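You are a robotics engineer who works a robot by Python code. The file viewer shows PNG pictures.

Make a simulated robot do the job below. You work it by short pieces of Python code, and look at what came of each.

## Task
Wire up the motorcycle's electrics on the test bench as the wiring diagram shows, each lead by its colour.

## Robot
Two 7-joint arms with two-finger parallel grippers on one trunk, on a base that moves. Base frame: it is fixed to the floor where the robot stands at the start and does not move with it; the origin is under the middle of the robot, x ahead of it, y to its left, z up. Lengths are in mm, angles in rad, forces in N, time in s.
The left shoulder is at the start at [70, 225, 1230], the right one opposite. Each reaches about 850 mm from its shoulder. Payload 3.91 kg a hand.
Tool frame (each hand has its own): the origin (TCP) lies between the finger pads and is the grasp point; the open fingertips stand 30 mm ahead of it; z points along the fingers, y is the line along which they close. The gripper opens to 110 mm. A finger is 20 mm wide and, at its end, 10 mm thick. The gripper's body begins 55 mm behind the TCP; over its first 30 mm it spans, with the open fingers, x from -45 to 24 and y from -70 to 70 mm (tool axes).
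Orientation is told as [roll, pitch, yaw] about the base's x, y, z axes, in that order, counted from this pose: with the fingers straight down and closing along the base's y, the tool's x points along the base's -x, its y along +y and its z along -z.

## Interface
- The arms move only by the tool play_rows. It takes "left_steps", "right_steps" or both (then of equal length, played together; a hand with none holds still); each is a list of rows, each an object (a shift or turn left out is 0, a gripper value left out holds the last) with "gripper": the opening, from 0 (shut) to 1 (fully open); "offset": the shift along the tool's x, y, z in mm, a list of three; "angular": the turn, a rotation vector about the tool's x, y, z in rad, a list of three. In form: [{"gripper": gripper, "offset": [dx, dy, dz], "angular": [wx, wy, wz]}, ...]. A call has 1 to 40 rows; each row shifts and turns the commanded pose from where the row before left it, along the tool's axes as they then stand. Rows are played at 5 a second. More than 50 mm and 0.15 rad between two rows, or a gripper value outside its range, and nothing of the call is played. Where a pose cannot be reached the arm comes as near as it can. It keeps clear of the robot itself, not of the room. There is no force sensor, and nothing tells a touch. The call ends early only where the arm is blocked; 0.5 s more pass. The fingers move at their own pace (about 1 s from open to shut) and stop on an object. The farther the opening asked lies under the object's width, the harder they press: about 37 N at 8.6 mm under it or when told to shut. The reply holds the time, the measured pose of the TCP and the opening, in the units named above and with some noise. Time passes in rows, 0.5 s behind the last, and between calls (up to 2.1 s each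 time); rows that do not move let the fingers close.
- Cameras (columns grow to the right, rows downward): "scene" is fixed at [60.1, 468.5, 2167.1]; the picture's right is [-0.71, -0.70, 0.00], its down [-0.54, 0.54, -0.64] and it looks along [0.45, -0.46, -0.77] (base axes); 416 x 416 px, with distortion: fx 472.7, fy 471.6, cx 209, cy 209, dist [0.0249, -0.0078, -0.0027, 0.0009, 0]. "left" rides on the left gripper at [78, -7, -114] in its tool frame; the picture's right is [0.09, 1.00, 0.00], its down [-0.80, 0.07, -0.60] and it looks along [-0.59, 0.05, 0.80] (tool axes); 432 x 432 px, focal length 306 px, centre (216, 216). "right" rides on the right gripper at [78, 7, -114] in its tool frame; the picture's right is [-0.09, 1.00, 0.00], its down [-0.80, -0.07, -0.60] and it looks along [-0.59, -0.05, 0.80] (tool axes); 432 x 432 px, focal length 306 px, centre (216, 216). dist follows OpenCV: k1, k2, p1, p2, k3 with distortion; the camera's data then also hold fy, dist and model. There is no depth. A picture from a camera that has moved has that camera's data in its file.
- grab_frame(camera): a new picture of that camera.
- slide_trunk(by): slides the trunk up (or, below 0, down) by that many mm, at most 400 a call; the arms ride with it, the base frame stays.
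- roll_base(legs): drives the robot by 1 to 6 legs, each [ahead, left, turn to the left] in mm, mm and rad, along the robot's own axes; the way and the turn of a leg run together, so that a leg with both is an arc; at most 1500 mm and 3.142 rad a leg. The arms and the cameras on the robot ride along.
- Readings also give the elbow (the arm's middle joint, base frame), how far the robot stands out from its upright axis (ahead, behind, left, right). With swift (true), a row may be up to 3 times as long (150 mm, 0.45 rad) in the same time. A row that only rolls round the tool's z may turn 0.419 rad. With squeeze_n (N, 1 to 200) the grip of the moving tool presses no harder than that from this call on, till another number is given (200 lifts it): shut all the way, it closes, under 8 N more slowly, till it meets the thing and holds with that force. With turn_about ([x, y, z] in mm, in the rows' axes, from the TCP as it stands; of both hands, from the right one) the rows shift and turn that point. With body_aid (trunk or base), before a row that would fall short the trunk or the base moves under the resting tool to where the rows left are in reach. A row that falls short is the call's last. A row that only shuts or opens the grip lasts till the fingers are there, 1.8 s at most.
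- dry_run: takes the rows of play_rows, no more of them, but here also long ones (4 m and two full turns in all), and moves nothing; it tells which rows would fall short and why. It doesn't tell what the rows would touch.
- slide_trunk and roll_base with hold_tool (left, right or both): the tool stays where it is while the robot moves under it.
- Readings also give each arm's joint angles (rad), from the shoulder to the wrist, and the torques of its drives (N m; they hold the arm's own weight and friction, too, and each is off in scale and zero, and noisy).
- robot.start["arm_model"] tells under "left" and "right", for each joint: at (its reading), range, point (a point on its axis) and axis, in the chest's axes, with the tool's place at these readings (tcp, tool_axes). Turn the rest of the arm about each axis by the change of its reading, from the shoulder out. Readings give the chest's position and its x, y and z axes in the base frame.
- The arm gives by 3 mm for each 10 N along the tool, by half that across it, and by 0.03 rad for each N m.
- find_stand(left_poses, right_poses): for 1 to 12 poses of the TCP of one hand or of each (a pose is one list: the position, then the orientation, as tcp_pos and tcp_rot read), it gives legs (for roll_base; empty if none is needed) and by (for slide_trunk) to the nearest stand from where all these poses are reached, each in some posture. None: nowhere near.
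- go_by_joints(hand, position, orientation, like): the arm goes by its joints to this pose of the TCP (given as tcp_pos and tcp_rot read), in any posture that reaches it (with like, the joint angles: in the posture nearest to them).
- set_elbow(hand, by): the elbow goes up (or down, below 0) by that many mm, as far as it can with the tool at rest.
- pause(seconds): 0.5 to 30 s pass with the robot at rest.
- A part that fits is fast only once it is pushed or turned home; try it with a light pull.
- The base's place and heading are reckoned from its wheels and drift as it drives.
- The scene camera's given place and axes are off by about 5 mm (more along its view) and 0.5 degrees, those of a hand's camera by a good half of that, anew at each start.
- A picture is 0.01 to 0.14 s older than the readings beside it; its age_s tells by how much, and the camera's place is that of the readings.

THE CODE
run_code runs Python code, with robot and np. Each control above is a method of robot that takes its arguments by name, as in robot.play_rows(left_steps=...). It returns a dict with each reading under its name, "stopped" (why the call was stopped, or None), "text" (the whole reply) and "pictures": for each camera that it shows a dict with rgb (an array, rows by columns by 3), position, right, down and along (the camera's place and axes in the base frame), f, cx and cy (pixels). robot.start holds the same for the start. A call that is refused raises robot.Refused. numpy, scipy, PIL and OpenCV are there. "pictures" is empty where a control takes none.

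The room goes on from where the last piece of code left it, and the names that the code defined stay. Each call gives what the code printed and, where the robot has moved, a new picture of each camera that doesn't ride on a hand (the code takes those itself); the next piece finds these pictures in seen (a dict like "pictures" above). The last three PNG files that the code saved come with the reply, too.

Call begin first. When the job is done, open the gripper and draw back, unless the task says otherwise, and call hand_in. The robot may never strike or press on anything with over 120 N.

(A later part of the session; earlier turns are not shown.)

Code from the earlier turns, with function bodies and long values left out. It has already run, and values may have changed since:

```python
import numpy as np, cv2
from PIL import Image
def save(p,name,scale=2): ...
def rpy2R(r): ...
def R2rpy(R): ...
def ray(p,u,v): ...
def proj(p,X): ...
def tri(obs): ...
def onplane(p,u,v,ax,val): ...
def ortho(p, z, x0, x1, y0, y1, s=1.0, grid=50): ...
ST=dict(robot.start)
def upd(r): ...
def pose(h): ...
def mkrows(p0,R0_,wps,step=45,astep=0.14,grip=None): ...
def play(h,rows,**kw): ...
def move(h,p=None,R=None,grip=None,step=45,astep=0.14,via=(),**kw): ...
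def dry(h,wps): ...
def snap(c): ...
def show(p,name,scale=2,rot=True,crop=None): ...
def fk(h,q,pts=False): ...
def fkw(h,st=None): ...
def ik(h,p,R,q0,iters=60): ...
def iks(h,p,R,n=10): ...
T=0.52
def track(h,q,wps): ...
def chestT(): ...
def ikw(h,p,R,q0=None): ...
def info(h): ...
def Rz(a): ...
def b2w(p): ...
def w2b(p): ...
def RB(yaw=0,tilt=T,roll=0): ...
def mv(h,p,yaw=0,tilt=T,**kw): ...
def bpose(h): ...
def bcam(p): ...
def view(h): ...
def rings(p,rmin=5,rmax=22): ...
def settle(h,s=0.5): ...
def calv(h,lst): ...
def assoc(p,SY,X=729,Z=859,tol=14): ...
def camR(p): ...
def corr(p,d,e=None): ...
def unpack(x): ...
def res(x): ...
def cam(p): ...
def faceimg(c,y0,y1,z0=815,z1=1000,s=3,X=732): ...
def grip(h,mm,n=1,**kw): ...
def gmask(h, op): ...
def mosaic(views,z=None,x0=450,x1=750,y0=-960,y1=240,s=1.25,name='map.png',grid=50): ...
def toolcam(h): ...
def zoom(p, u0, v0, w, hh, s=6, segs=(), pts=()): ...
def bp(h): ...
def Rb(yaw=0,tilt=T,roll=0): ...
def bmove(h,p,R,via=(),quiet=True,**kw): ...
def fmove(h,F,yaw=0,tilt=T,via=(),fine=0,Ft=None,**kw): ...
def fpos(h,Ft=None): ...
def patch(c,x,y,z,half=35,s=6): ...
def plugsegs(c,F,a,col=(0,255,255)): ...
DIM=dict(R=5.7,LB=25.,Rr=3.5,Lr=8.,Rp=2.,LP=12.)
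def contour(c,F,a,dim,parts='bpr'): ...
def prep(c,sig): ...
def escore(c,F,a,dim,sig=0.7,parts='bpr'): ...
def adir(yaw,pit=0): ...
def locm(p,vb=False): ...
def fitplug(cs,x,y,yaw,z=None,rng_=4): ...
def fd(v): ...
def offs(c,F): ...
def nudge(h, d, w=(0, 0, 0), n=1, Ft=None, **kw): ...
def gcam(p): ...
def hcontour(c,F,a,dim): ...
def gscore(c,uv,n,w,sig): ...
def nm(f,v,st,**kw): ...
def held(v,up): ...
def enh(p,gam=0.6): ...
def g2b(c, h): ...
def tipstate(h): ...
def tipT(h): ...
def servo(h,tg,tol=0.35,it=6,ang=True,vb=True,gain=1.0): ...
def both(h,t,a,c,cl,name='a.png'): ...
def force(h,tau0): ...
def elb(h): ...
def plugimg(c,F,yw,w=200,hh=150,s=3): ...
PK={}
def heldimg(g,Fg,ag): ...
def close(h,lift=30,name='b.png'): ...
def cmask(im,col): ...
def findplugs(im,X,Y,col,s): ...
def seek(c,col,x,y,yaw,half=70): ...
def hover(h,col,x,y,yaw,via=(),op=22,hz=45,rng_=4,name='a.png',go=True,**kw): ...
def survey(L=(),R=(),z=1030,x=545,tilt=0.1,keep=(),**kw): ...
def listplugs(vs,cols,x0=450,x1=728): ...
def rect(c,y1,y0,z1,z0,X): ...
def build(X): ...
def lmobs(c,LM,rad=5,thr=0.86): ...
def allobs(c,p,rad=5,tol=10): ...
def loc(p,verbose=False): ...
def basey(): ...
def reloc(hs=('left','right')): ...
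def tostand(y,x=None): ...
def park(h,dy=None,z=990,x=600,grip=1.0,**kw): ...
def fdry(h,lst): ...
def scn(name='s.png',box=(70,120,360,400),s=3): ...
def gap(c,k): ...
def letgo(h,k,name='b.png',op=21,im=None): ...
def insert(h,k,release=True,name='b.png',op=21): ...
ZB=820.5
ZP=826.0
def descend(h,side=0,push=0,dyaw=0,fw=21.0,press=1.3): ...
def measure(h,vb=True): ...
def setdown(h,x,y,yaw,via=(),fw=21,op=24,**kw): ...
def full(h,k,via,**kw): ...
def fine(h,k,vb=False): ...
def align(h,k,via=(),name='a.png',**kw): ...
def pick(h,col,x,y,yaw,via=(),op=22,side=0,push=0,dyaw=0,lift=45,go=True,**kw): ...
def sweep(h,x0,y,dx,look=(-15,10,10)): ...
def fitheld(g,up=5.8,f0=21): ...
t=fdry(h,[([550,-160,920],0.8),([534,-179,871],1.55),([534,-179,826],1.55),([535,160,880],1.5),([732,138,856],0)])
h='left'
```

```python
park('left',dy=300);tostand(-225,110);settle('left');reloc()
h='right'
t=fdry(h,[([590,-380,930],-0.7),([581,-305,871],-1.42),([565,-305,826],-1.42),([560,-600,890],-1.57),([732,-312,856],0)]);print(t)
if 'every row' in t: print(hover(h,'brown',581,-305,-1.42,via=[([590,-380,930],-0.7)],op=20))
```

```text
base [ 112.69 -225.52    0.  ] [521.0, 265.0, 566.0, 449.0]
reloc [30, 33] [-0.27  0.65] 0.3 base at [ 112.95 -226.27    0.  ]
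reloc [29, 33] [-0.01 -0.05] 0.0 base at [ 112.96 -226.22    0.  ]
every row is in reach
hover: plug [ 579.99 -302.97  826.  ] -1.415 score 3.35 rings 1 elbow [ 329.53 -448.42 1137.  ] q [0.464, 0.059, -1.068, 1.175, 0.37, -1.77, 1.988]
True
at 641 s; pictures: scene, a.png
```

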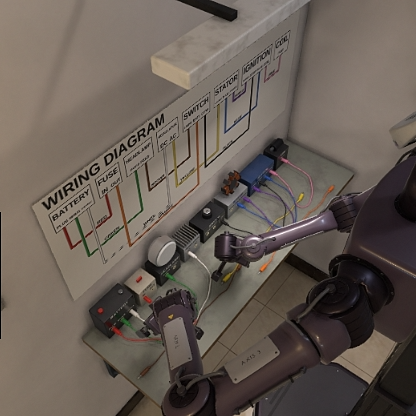

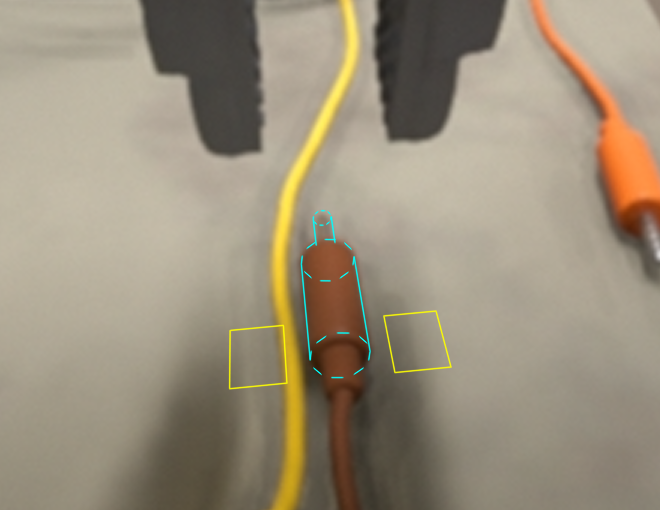

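```python
import inspect
def descend(h,side=0,push=0,dyaw=0,fw=21.0,press=1.3,sh=5.5):
    F,yw,off=PK[h];a=adir(yw);l=adir(yw+np.pi/2);op=ST[h+'_opening']
    fmove(h,F-off+[0,0,12]+side*l,yw+dyaw);p=view(h);c=locm(p)
    F1,yw1,sc=fitplug([c],F[0],F[1],yw,z=ZP,rng_=2)
    if np.linalg.norm(F1-F)>5 or sc<1.8: print('fit differs',F1,yw1,sc);F1=F;yw1=yw
    M,o=g2b(c,h);f=o+M@np.array([fw,0,5.5]);d=F1+side*l-f;dy=(yw1+dyaw-np.arctan2(M[1,0],M[0,0])+np.pi)%(2*np.pi)-np.pi
    nudge(h,[d[0],d[1],0],[0,0,dy if abs(dy)>0.03 else 0])
    if push:
        nudge(h,[0,0,d[2]+sh],n=2);nudge(h,push*l,n=4);nudge(h,[0,0,-sh-press],n=2)
    else: nudge(h,[0,0,d[2]-press],n=3)
    y0=float(np.clip(-side-push,-(op/2-5.5),op/2-5.5))
    for it in range(4):
        p=view(h);g=gcam(p);g['mask']=np.ones((432,432),np.float32);Fg,yg,sc=fitplug([g],fw,y0,-dyaw,z=6.0,rng_=2);c=locm(p);M,o=g2b(c,h)
        print('down: in grip',Fg,round(yg,3),round(sc,2),'corner z',round(o[2]-ZB,1),c['nobs'])
        if abs(Fg[0]-fw)<1.4 or it==3 or sc<1.8: break
        nudge(h,[0,0,4]);nudge(h,0.8*(Fg[0]-fw)*a);nudge(h,[0,0,-4])
    PK[h+'img']=zoom(enh(g,.75),*proj(g,[12,0,5]),100,100,4,plugsegs(g,Fg,adir(yg)))
    return Fg,sc
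Fg,sc=descend('right',push=-18)
Image.fromarray(PK['rightimg']).save('b.png')
```

```text
down: in grip [22.26  0.33  6.  ] -0.156 3.68 corner z -1.0 0
at 646 s; pictures: scene, b.png
```

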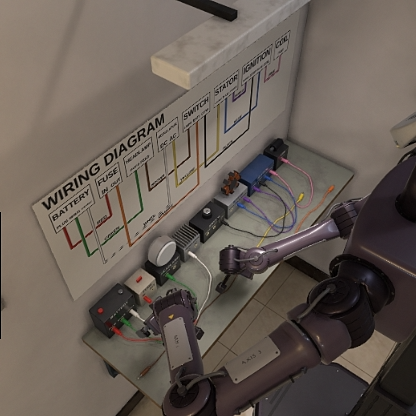

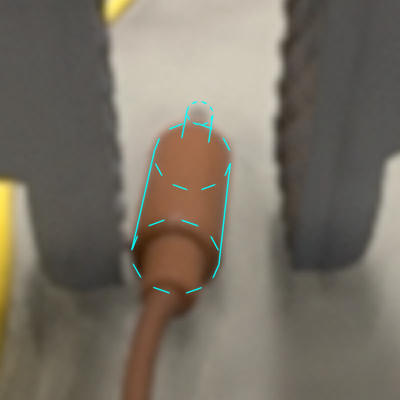

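```python
h='right'
nudge(h,[0,0,0],[0,0,-0.08]);close(h,lift=25)
bmove('left',np.array([530,20,1010.]),Rb(0,0.1),grip=1.0)
ims=[]
for y,z in((-420,870),(-520,890),(-610,890)):
    fmove(h,[552,y,z],-1.55,step=15);p=view('left');ims.append(mosaic([p],y0=-200,y1=200,x0=480,s=1.2,name=None))
Image.fromarray(np.hstack(ims)).save('a.png');print(ST['right_opening'])
```

```text
opening 10.3
held [23.27  0.05  6.41] yaw,pitch [-0.    0.04] score 3.54 open 10.3
10.3
at 655 s; pictures: scene, b.png, a.png
```

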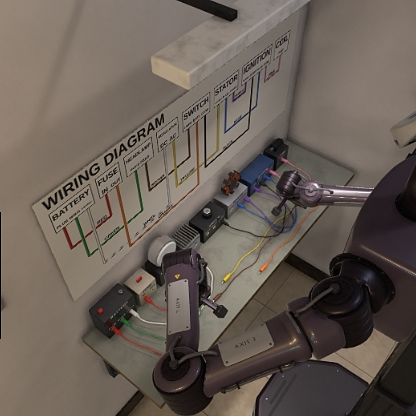

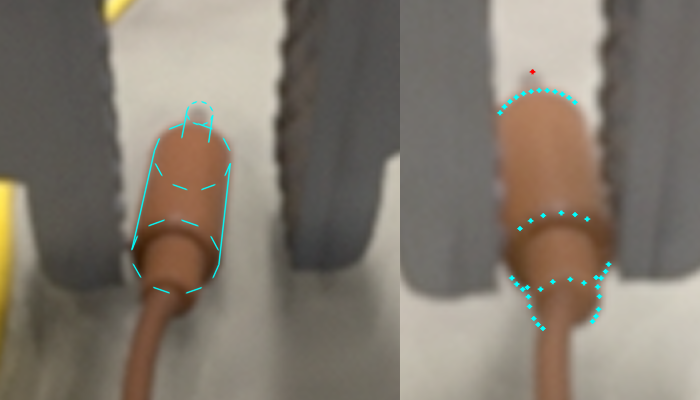

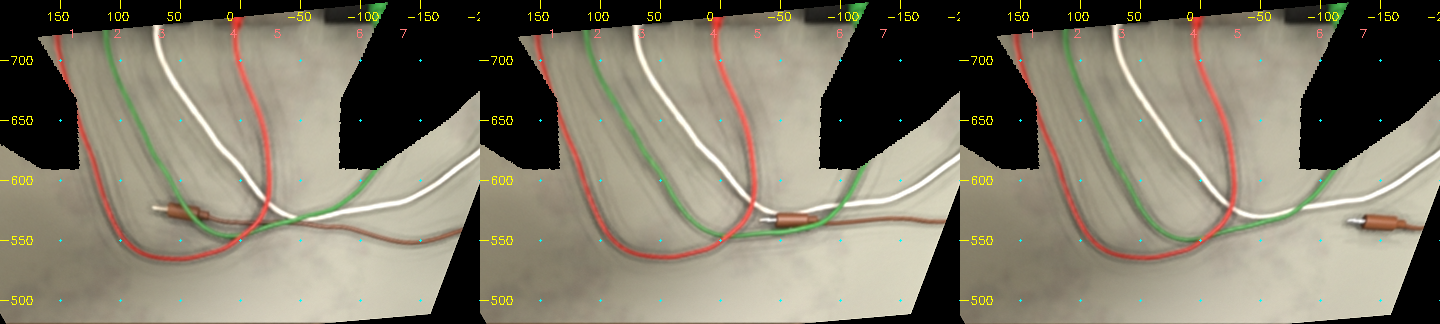

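```python
park('left',dy=330)
if full('right',9,[([590,-540,940],-0.9),([650,-400,960],-0.3),([686,-314,910],0)],step=25):
    vs=survey(R=(-440,-230),y0=-650,y1=50,s=1.8,z=1010,x=530)
    listplugs(vs,['yellow','orange','brown'])
```

```text
held [24.14  0.02  6.46] yaw,pitch [-0.    0.04] score 3.45 open 10.3
aligned: tip [-4.57  0.04  0.31] ang [-0.   -0.01] rings [9, 10] 8 elbow [ 300.13 -511.06 1131.1 ]
enter cmd 7.0 tip [5.79 0.04 0.24] F [ 5.  1. -1.] 7
push cmd 21.0 tip [14.49  0.07 -0.05] F [17.  4. -2.] 10
push2 cmd 24.0 tip [14.52  0.08 -0.09] F [24.  3. -1.] 10
pull cmd 11.0 tip [14.54  0.08 -0.01] F [ 2.  2. -0.] 10
held [26.07 -0.06  7.62] yaw,pitch [-0.    0.11] score 2.56 open 10.3
released; gap,score (np.float64(-0.2), np.float64(3.37)) 34
yellow [(584, -216, np.float64(1.56))]
orange []
brown []
at 680 s; pictures: scene, d.png, map.png
```

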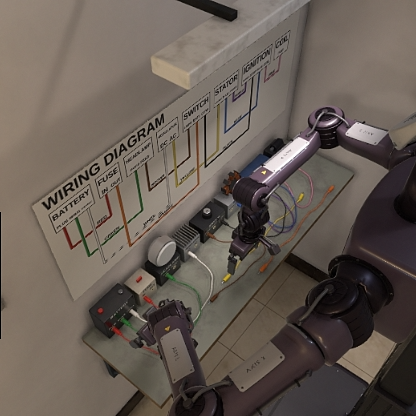

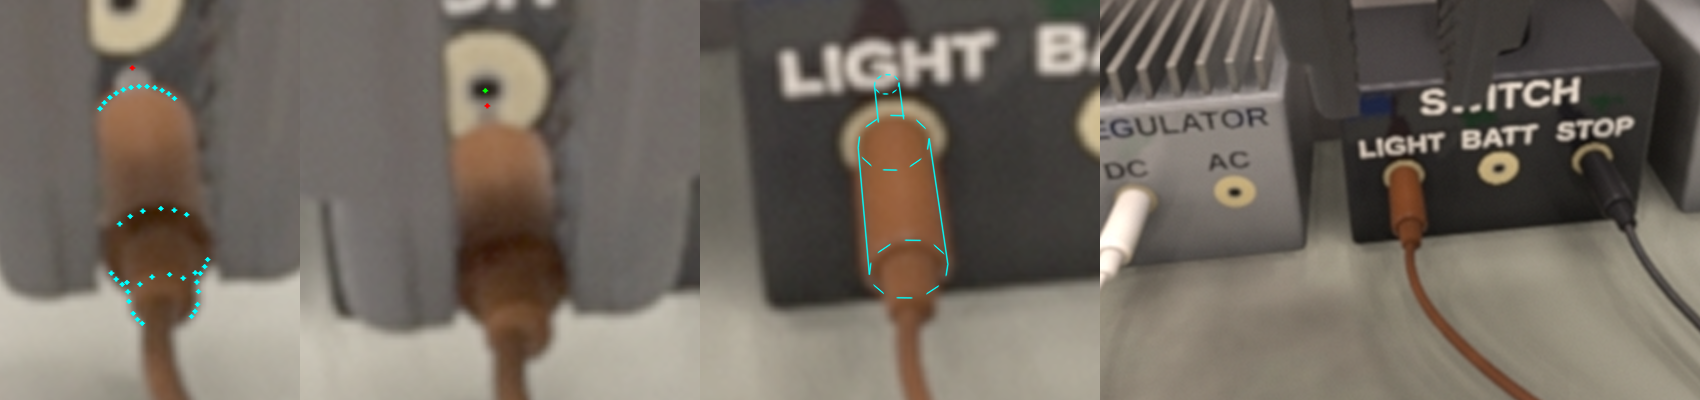

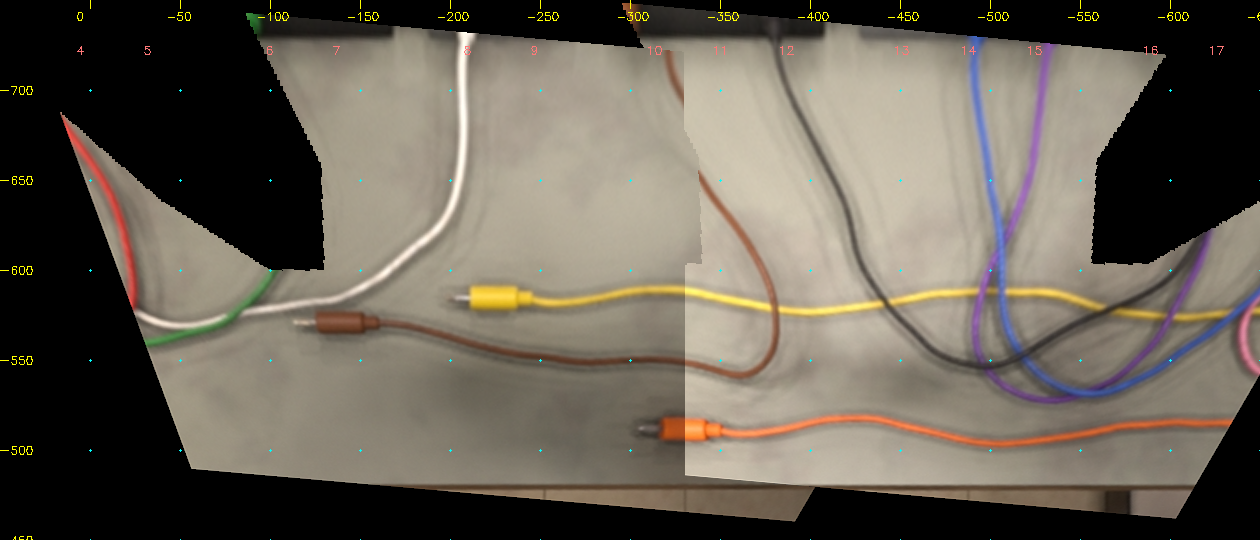

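```python
park('right',dy=-230,z=990,x=590);upd(robot.set_elbow(hand='right',by=-300));print(elb('right'),ST['stands out'])
park('left',dy=260)
if ST['stands out'][3]<420:
    tostand(-440,110);settle('left');reloc()
    h='left'
    t=fdry(h,[([580,-130,930],0.8),([571,-126,871],1.57),([560,-126,826],1.57),([732,-138,856],0)]);print(t)
    if 'every row' in t: print(hover(h,'brown',571,-126,1.57,via=[([580,-130,930],0.8)],op=20))
```

```text
[ 175.82 -587.52 1135.7 ] [514.0, 265.0, 574.0, 434.0]
at 686 s; pictures: scene
```

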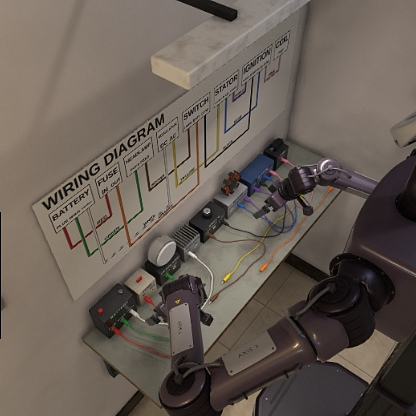

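```python
upd(robot.set_elbow(hand='right',by=-60));print(elb('right'),ST['stands out'])
if ST['stands out'][3]<400:
    tostand(-440,110);settle('left');reloc()
    h='left'
    t=fdry(h,[([580,-130,930],0.8),([571,-126,871],1.57),([560,-126,826],1.57),([732,-138,856],0)]);print(t)
    if 'every row' in t: print(hover(h,'brown',571,-126,1.57,via=[([580,-130,930],0.8)],op=20))
```

```text
[ 139.3  -499.95 1107.3 ] [522.0, 265.0, 552.0, 326.0]
base [ 109.78 -447.63    0.  ] [521.0, 265.0, 549.0, 331.0]
reloc [46, 32] [ 0.78 -0.51] 0.6 base at [ 109.09 -447.23    0.  ]
reloc [46, 32] [-0.01 -0.03] 0.0 base at [ 109.09 -447.21    0.  ]
every row is in reach
seek: none
hover: plug [ 571.36 -127.81  826.  ] 1.563 score 3.26 rings 1 elbow [ 275.2  -125.68 1131.4 ] q [0.295, 0.33, -0.367, 1.314, -1.11, -1.686, 2.918]
True
at 694 s; pictures: scene, a.png
```

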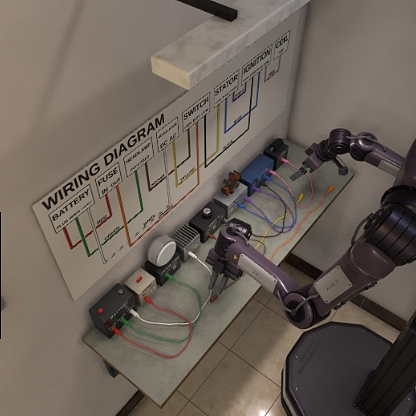

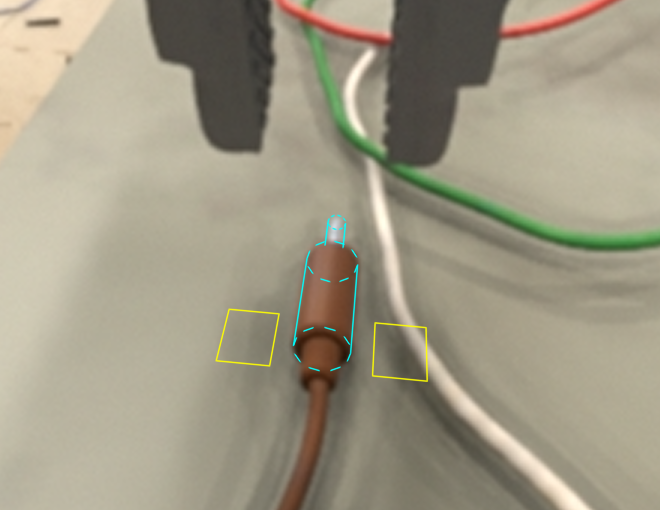

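```python
h='left'
Fg,sc=descend(h,side=2,push=9,fw=20.5)
if sc>2 and abs(Fg[0]-20.5)<2.5:
    close(h,lift=45)
    if 9.5<ST[h+'_opening']<11: print(full(h,6,[([620,-135,900],0.7),([686,-138,895],0)],step=25))
```

```text
down: in grip [16.81 -4.31  6.  ] -0.1 2.93 corner z 0.6 0
down: in grip [18.21 -4.73  6.  ] -0.099 2.96 corner z -0.0 0
down: in grip [21.28 -5.2   6.  ] -0.104 3.09 corner z -0.1 0
opening 10.6
held [21.94 -0.14  5.97] yaw,pitch [0.   0.01] score 3.46 open 10.6
held [22.19 -0.02  6.34] yaw,pitch [0.   0.03] score 3.44 open 10.6
aligned: tip [-4.29 -0.1   0.51] ang [0.   0.01] rings [9, 7, 5] 9 elbow [ 306.79  -16.72 1218.5 ]
enter cmd 7.0 tip [ 2.99 -0.12  0.67] F [ 4.  0. -1.] 7
push cmd 21.0 tip [13.23  0.07  0.6 ] F [14.  0. -1.] 8
push2 cmd 24.0 tip [13.25  0.    0.55] F [21. -1. -5.] 8
pull cmd 9.8 tip [13.15  0.13  0.7 ] F [-8.  0.  5.] 8
held [22.    0.02  6.19] yaw,pitch [-0.    0.02] score 2.76 open 10.6
released; gap,score (np.float64(0.2), np.float64(3.39)) 38
True
at 718 s; pictures: scene, b.png, d.png
```

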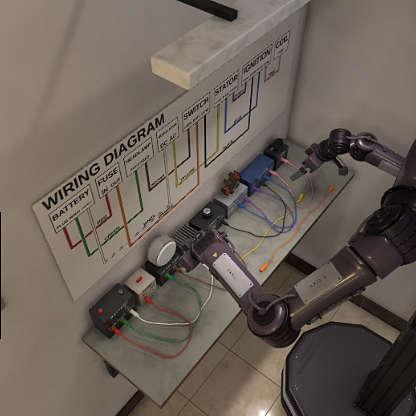

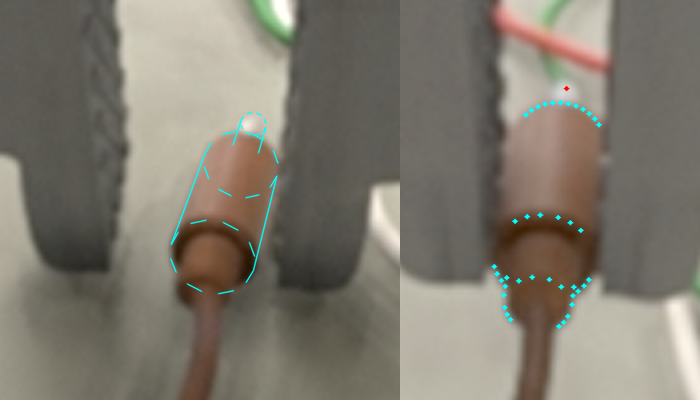

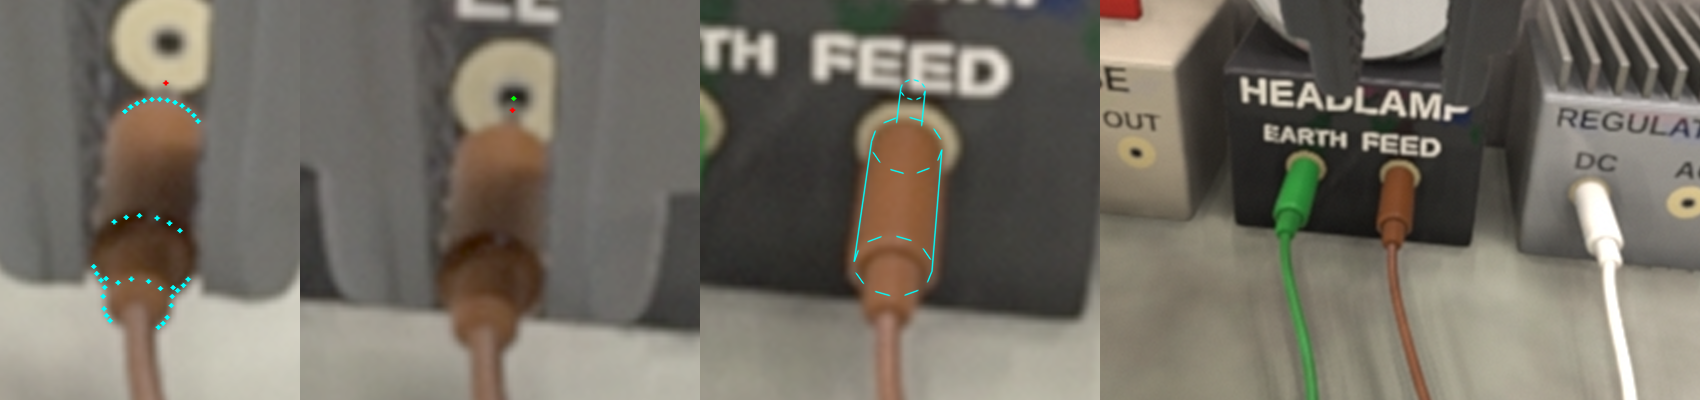

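```python
vs=survey(L=(-260,-400),y0=-700,y1=0,s=1.8,z=1010,x=530)
listplugs(vs,['yellow','orange'])
print(hover('left','yellow',585,-212,1.56,via=[([580,-230,930],0.8)],op=20,hz=55))
```

```text
yellow []
orange []
MOVE ERR [ -43.04 -118.77   85.6 ] 1.355 ['left hand out of reach, approached as far as the arm can: row 3 (row 3: joint 5, 7 at its end (1 is at the shoulder); short by 22.0 mm and 0.14 rad)']
left [580.3, -299.9, 992.8] [0.035, -0.212, 0.329] q [1.145, 0.459, -1.55, 1.73, -1.468, -0.62, 3.021] elb [437.5, -54.6, 1285.7] open 19.9
False
at 723 s; pictures: scene, map.png
```

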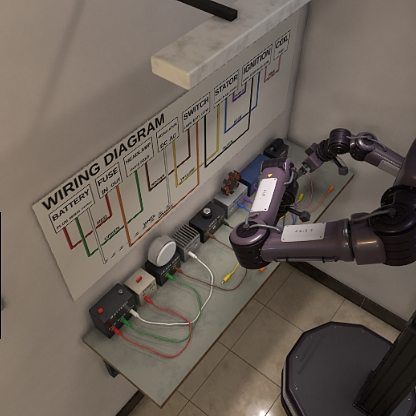

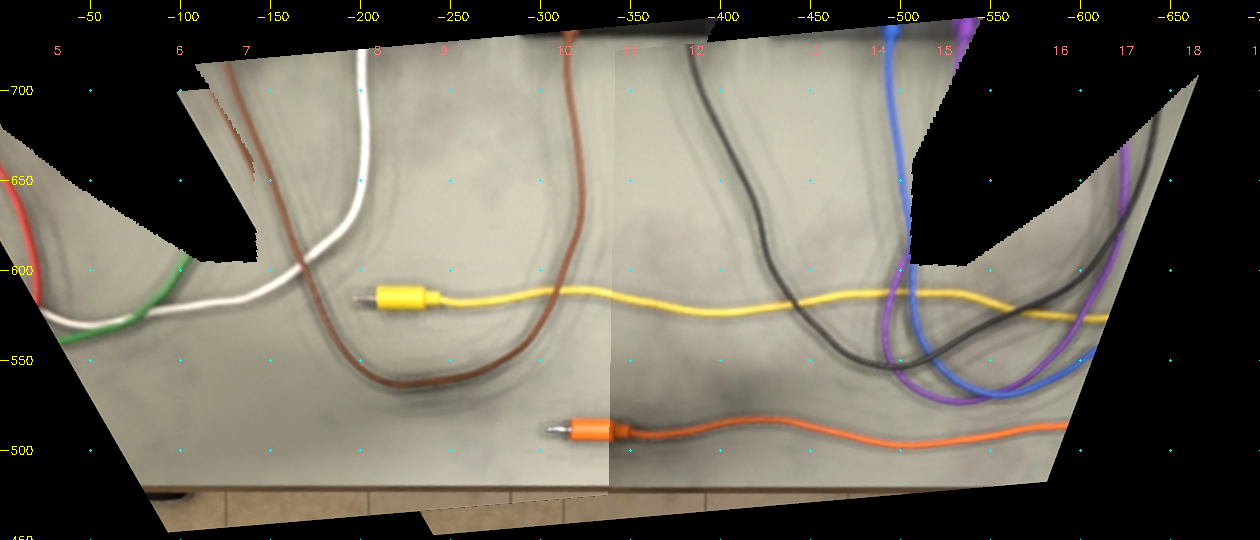

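```python
h='left'
bmove(h,np.array([590,-220,960.]),Rb(0,T));upd(robot.set_elbow(hand=h,by=-120));info(h)
t=fdry(h,[([580,-220,920],0.8),([585,-212,871],1.56),([585,-212,826],1.56),([560,80,880],1.57)]);print(t)
if 'every row' in t: print(hover(h,'yellow',585,-212,1.56,via=[([580,-220,920],0.8)],op=22,hz=50))
```

```text
left [612.6, -156.1, 963.1] [0.0, -0.519, 0.101] q [0.251, 0.86, -0.698, 1.866, -0.7, -0.909, 1.566] elb [237.2, 28.0, 1203.8] open 19.9
every row is in reach
hover: plug [ 584.1  -211.91  826.  ] 1.575 score 4.44 rings 0 elbow [ 279.27 -142.2  1132.  ] q [0.326, 0.286, -0.7, 1.361, -0.11, -1.724, 2.225]
True
at 730 s; pictures: scene, a.png
```

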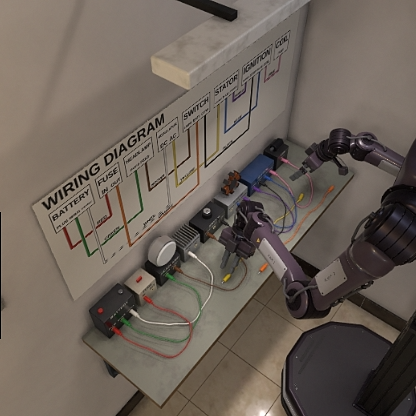

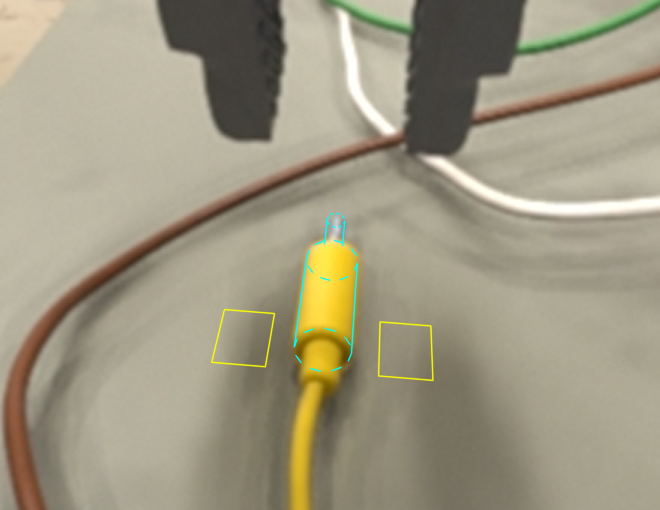

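```python
h='left'
Fg,sc=descend(h,fw=20.5)
if sc>2 and abs(Fg[0]-20.5)<2.5:
    close(h,lift=42);ims=[]
    for y in(-110,-10,85):
        if not fmove(h,[578,y,872],1.57,step=12): break
        ims.append(scn(None,(205,160,325,290),3))
    Image.fromarray(np.hstack(ims)).save('a.png');print(ST['left_opening'])
```

```text
down: in grip [21.67 -0.4   6.  ] -0.003 4.2 corner z 1.0 0
opening 10.8
held [21.02 -0.1   5.71] yaw,pitch [-0.   -0.01] score 4.12 open 10.8
10.8
at 742 s; pictures: scene, b.png, a.png
```

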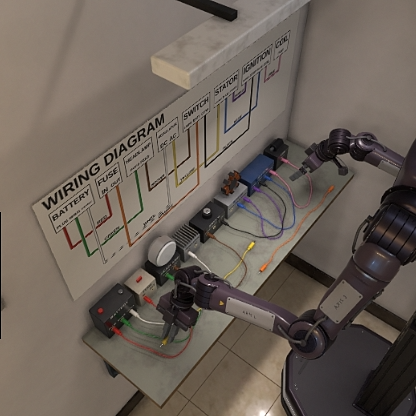

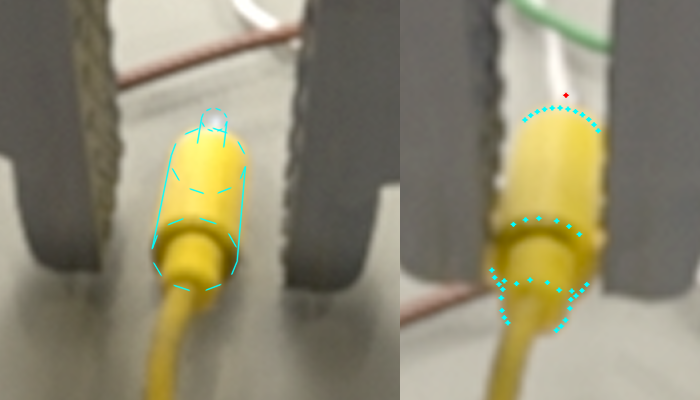

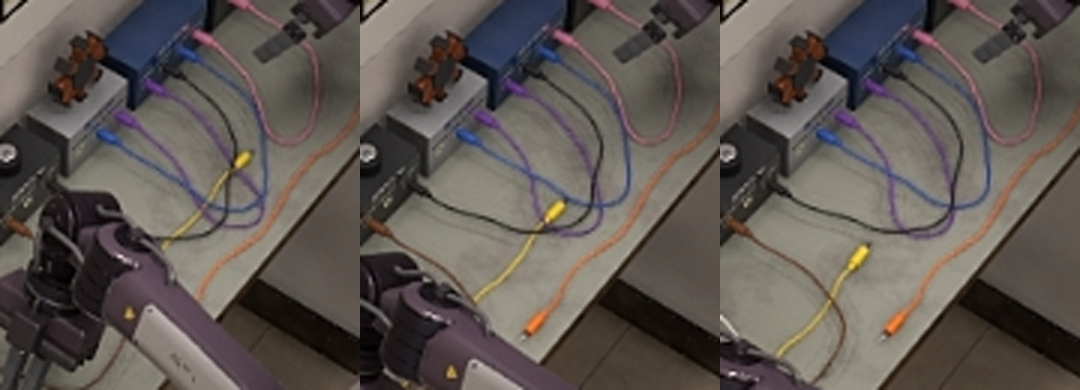

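```python
if full('left',8,[([585,20,930],1.0),([650,-140,965],0.3),([686,-248,920],0)],step=25):
    vs=survey(L=(-200,-380),y0=-650,y1=50,s=1.8,z=1000,x=530,tilt=0.2)
    listplugs(vs,['yellow','orange'])
```

```text
held [21.33 -0.11  5.6 ] yaw,pitch [-0.   -0.01] score 4.46 open 10.7
aligned: tip [-5.26  0.14 -0.18] ang [-0.  0.] rings [11, 9] 10 elbow [ 279.13  -93.71 1149.4 ]
enter cmd 7.0 tip [ 6.64 -0.02  0.19] F [ 13.  -1. -10.] 8
push cmd 21.0 tip [12.63 -0.03 -0.06] F [ 25.  -2. -10.] 8
push2 cmd 24.0 tip [12.85 -0.16 -0.16] F [ 33.  -1. -12.] 8
pull cmd 9.4 tip [12.59 -0.07 -0.19] F [ 2. -2. -4.] 8
held [21.58 -0.05  6.15] yaw,pitch [-0.    0.02] score 4.1 open 10.7
released; gap,score (np.float64(0.6), np.float64(5.01)) 41
yellow []
orange [(513, -319, np.float64(1.57))]
at 764 s; pictures: scene, d.png, map.png
```

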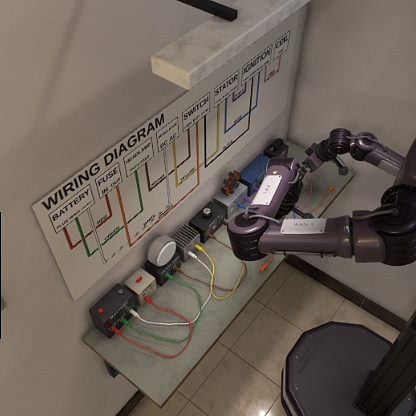

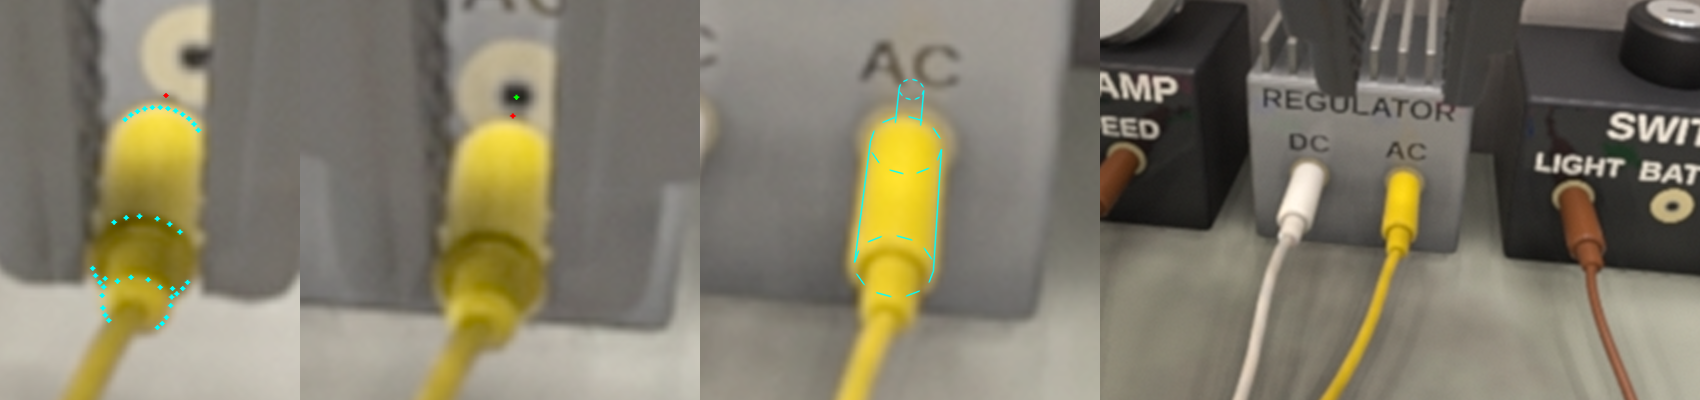

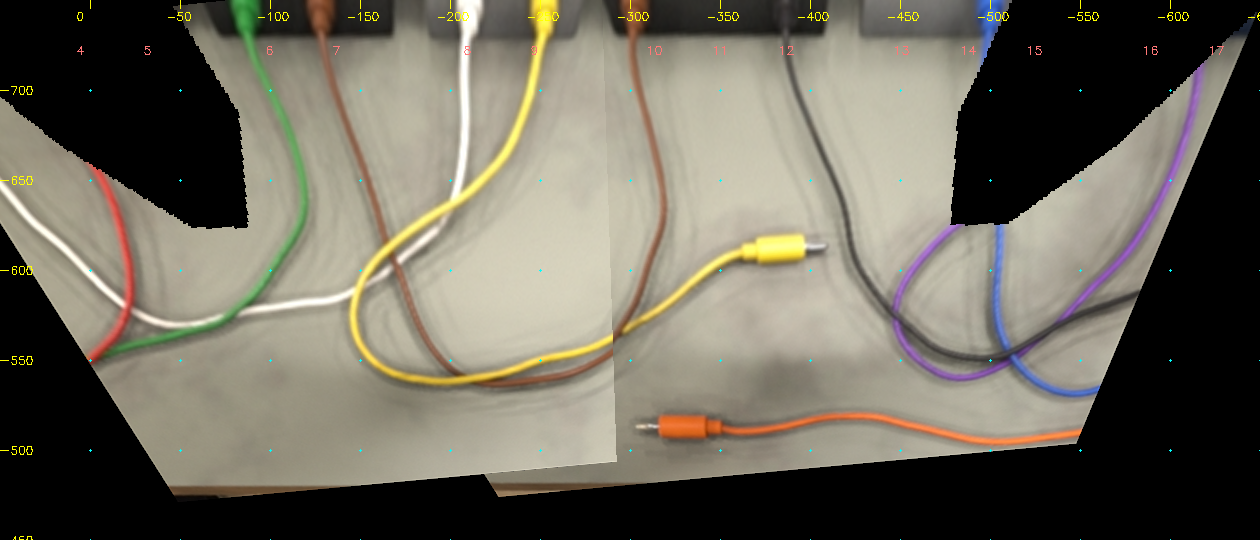

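```python
h='left'
t=fdry(h,[([600,-380,930],-0.7),([613,-396,871],-1.5),([613,-396,826],-1.5),([650,-420,900],-0.8),([732,-450,856],0)]);print(t)
if 'every row' in t and pick(h,'yellow',613,-396,-1.5,via=[([600,-380,930],-0.7)],hz=50,lift=55):
    print(full(h,12,[([650,-420,905],-0.8),([686,-450,895],0)],step=20))
```

```text
every row is in reach
hover: plug [ 612.67 -396.72  826.  ] -1.491 score 4.74 rings 1 elbow [ 428.32  -85.87 1317.6 ] q [1.285, 0.501, -2.061, 1.312, -0.492, 0.225, 0.918]
down: in grip [21.48  1.39  6.  ] -0.006 4.63 corner z -1.1 0
opening 10.5
held [21.72 -0.1   6.37] yaw,pitch [-0.    0.03] score 4.61 open 10.5
held [22.31 -0.04  6.28] yaw,pitch [-0.    0.03] score 4.5 open 10.5
aligned: tip [-3.85 -0.02  0.36] ang [ 0. -0.] rings [13, 11] 6 elbow [ 427.5  -205.16 1235.3 ]
enter cmd 7.0 tip [ 4.32  0.25 -0.43] F [ 5. -2. -1.] 4
push cmd 21.0 tip [14.11  0.28 -0.5 ] F [13. -0.  5.] 5
push2 cmd 24.0 tip [14.36  0.19 -0.57] F [19. -2.  5.] 6
pull cmd 10.9 tip [14.37  0.2  -0.43] F [-4. -0.  2.] 4
held [22.38 -0.07  6.52] yaw,pitch [-0.    0.04] score 3.99 open 10.5
released; gap,score (np.float64(0.2), np.float64(5.04)) 37
True
at 787 s; pictures: scene, b.png, d.png
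```

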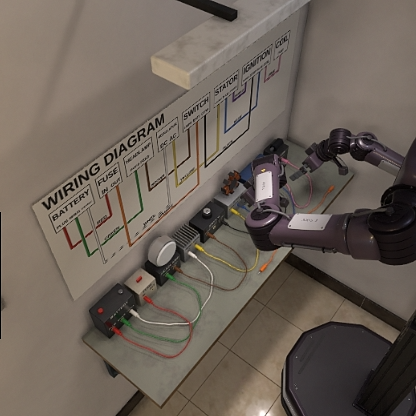

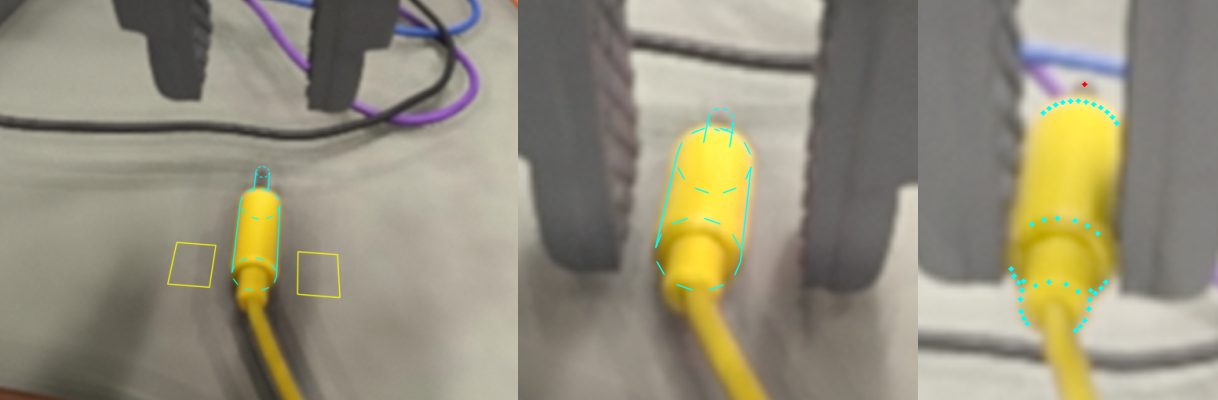

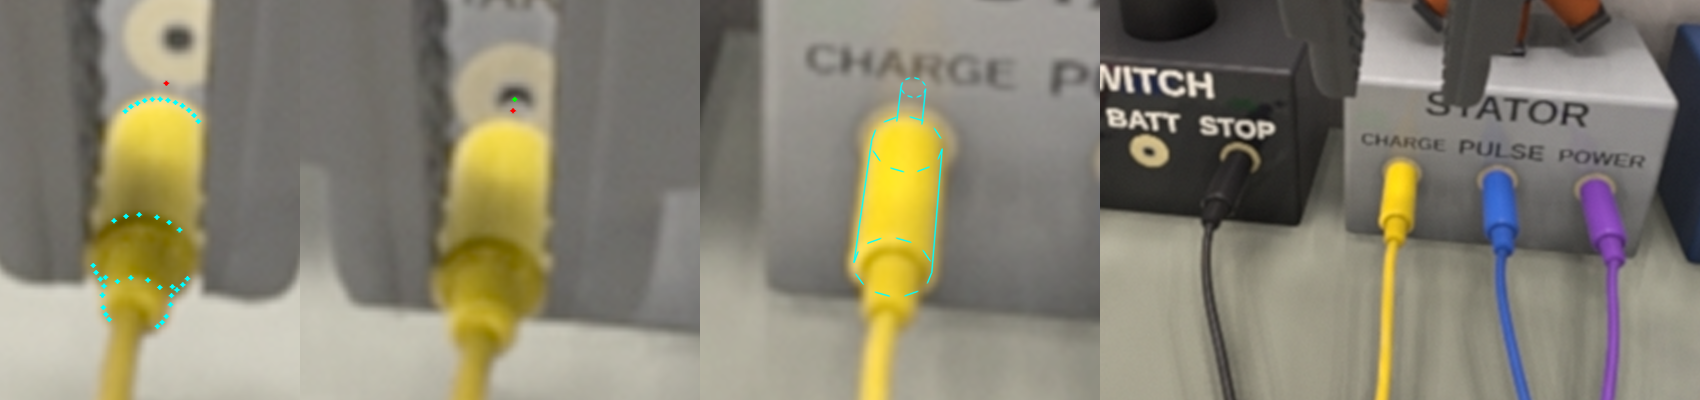

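```python
h='left'
bmove(h,np.array([580,-280,950.]),Rb(0,T));upd(robot.set_elbow(hand=h,by=-110));info(h)
t=fdry(h,[([540,-300,910],0.8),([513,-317,871],1.57),([513,-317,826],1.57),([512,0,870],1.57),([732,-33,856],0)]);print(t)
if 'every row' in t: print(pick(h,'orange',513,-317,1.57,via=[([540,-300,910],0.8)],lift=35))
```

```text
left [608.4, -218.1, 946.2] [-0.007, -0.517, 0.107] q [0.302, 0.749, -0.85, 1.85, -0.581, -1.028, 1.543] elb [257.4, 1.2, 1185.0] open 21.4
every row is in reach
hover: plug [ 511.49 -318.44  826.  ] 1.555 score 4.48 rings 0 elbow [ 276.14 -171.34 1121.3 ] q [0.319, 0.215, -1.012, 1.442, 0.164, -1.855, 2.279]
down: in grip [21.68  1.32  6.  ] 0.012 4.27 corner z -0.5 0
opening 10.2
held [22.74 -0.08  6.17] yaw,pitch [-0.    0.02] score 4.43 open 10.2
True
at 798 s; pictures: scene, b.png
```

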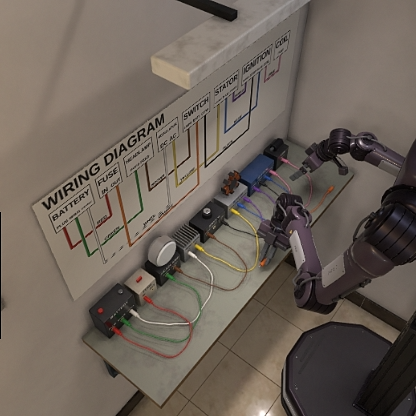

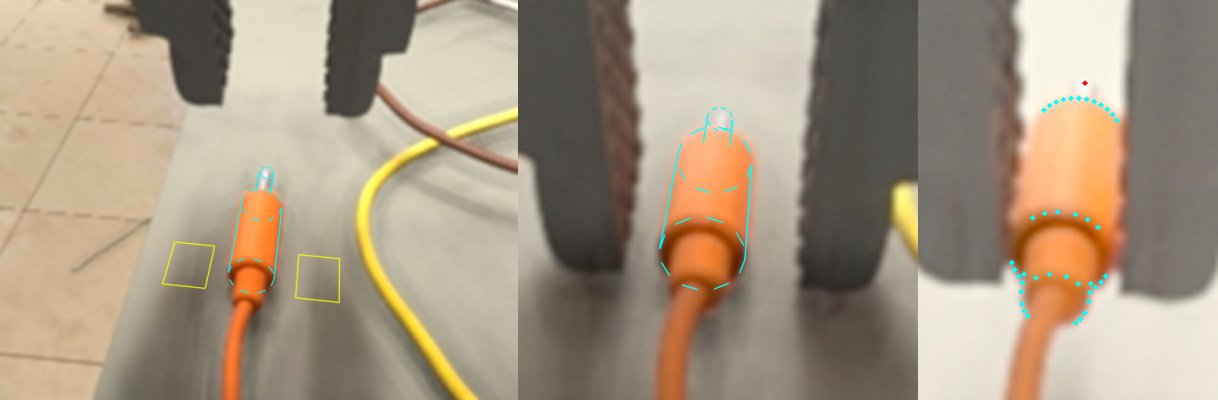

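```python
if full('left',4,[([513,-100,868],1.57),([513,90,885],1.57),([590,20,935],0.7),([684,-33,915],0)],step=22):
    vs=survey(L=(-200,-370),y0=-650,y1=50,s=1.8,z=1000,x=505,tilt=0.1)
    listplugs(vs,['orange'])
```

```text
held [23.18 -0.05  6.  ] yaw,pitch [-0.    0.01] score 4.14 open 10.1
aligned: tip [-4.71  0.33 -0.09] ang [ 0. -0.] rings [] 8 elbow [ 259.25  -60.61 1162.  ]
enter cmd 7.0 tip [ 5.44 -0.05  0.27] F [ 0.  0. -1.] 7
push cmd 21.0 tip [13.5   0.03 -0.38] F [16.  1. -6.] 7
push2 cmd 24.0 tip [13.73  0.02 -0.73] F [24.  2. -7.] 7
pull cmd 10.2 tip [13.79 -0.02 -0.54] F [-5. -2.  2.] 7
held [23.63 -0.05  6.52] yaw,pitch [-0.    0.04] score 3.93 open 10.1
released; gap,score (np.float64(0.6), np.float64(4.67)) 38
orange [(510, -383, np.float64(-1.58))]
at 823 s; pictures: scene, d.png, map.png
```

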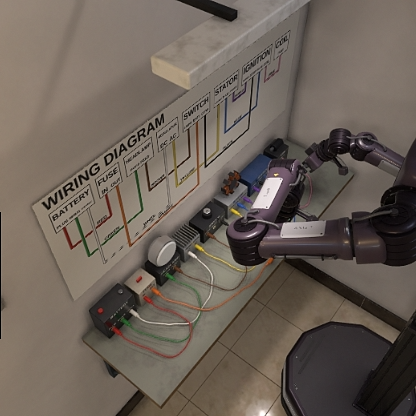

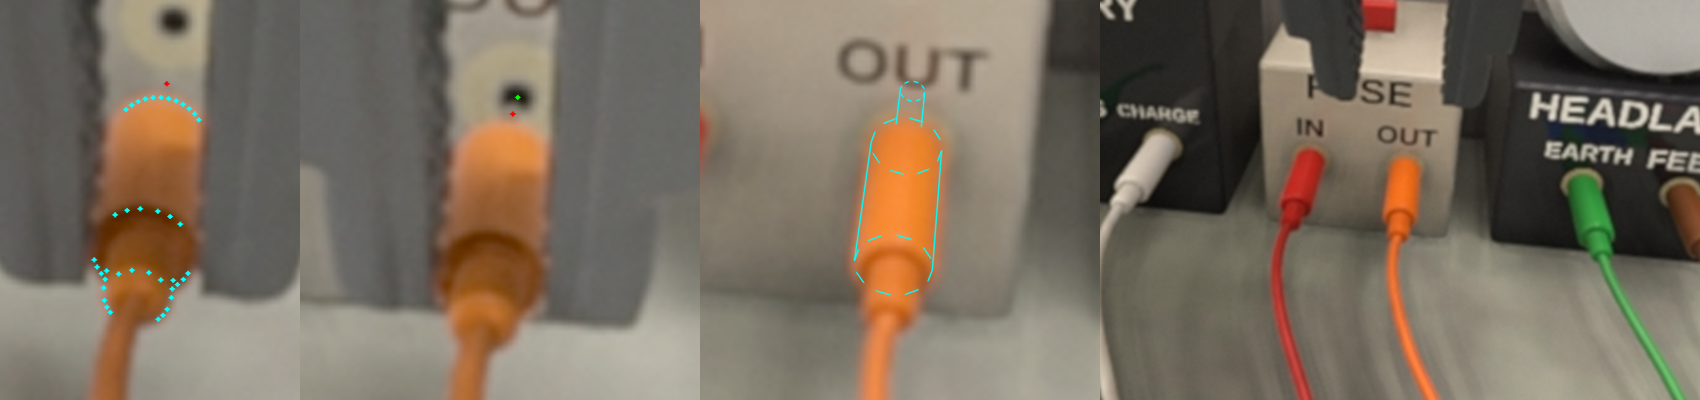

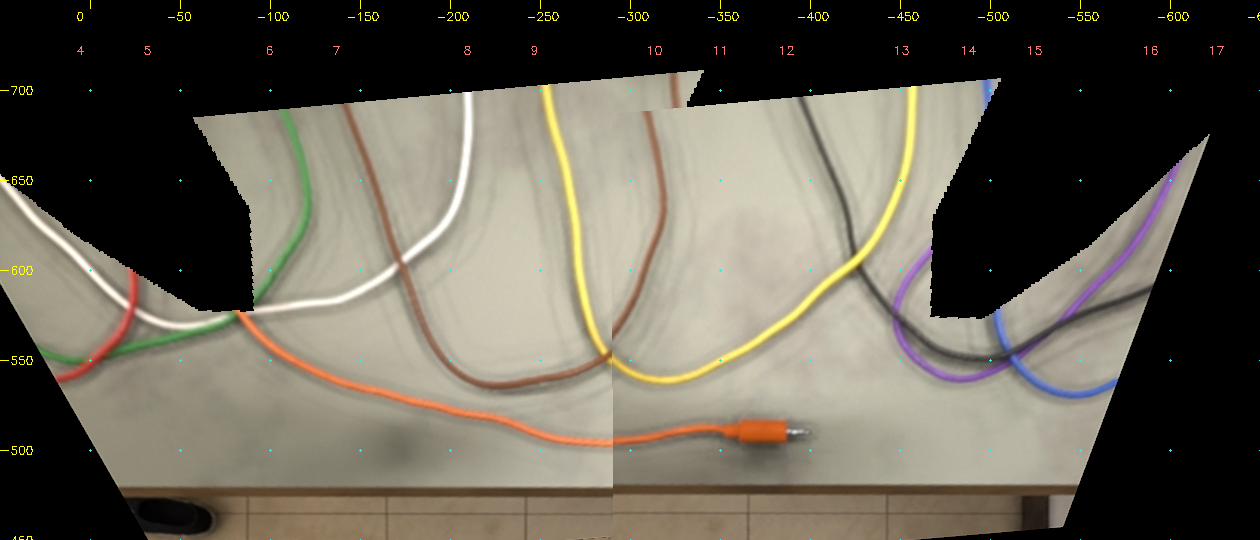

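```python
h='left'
t=fdry(h,[([530,-380,930],-0.7),([511,-386,871],-1.58),([511,-386,826],-1.58),([560,-360,920],-1.1),([732,-349,856],0)]);print(t)
if 'every row' in t and pick(h,'orange',511,-386,-1.58,via=[([530,-380,930],-0.7)],lift=55):
    print(full(h,10,[([560,-360,920],-1.1),([650,-345,920],-0.3),([686,-349,900],0)],step=20))
```

```text
every row is in reach
hover: plug [ 510.47 -386.14  826.  ] -1.585 score 4.66 rings 0 elbow [ 407.61  -46.34 1325.5 ] q [1.3, 0.648, -2.166, 1.637, -0.407, 0.059, 0.885]
down: in grip [19.47  0.11  6.  ] 0.006 4.7 corner z -0.5 0
opening 10.3
held [19.7  -0.07  6.35] yaw,pitch [0.   0.03] score 4.56 open 10.3
held [20.64 -0.05  6.49] yaw,pitch [-0.    0.04] score 4.47 open 10.3
aligned: tip [-4.77 -0.34 -0.16] ang [ 0. -0.] rings [11] 4 elbow [ 422.88 -129.13 1261.7 ]
enter cmd 7.0 tip [4.27 0.36 0.7 ] F [ 2. -0.  2.] 3
push cmd 21.0 tip [14.08  0.22  0.5 ] F [ 9. -1.  4.] 3
push2 cmd 24.0 tip [14.12  0.23  0.47] F [15. -1.  3.] 4
pull cmd 10.6 tip [14.55 -0.01  0.31] F [-4. -0.  3.] 2
held [20.14 -0.07  6.43] yaw,pitch [-0.    0.04] score 3.82 open 10.3
released; gap,score (np.float64(-0.2), np.float64(4.65)) 36
True
at 850 s; pictures: scene, b.png, d.png
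```

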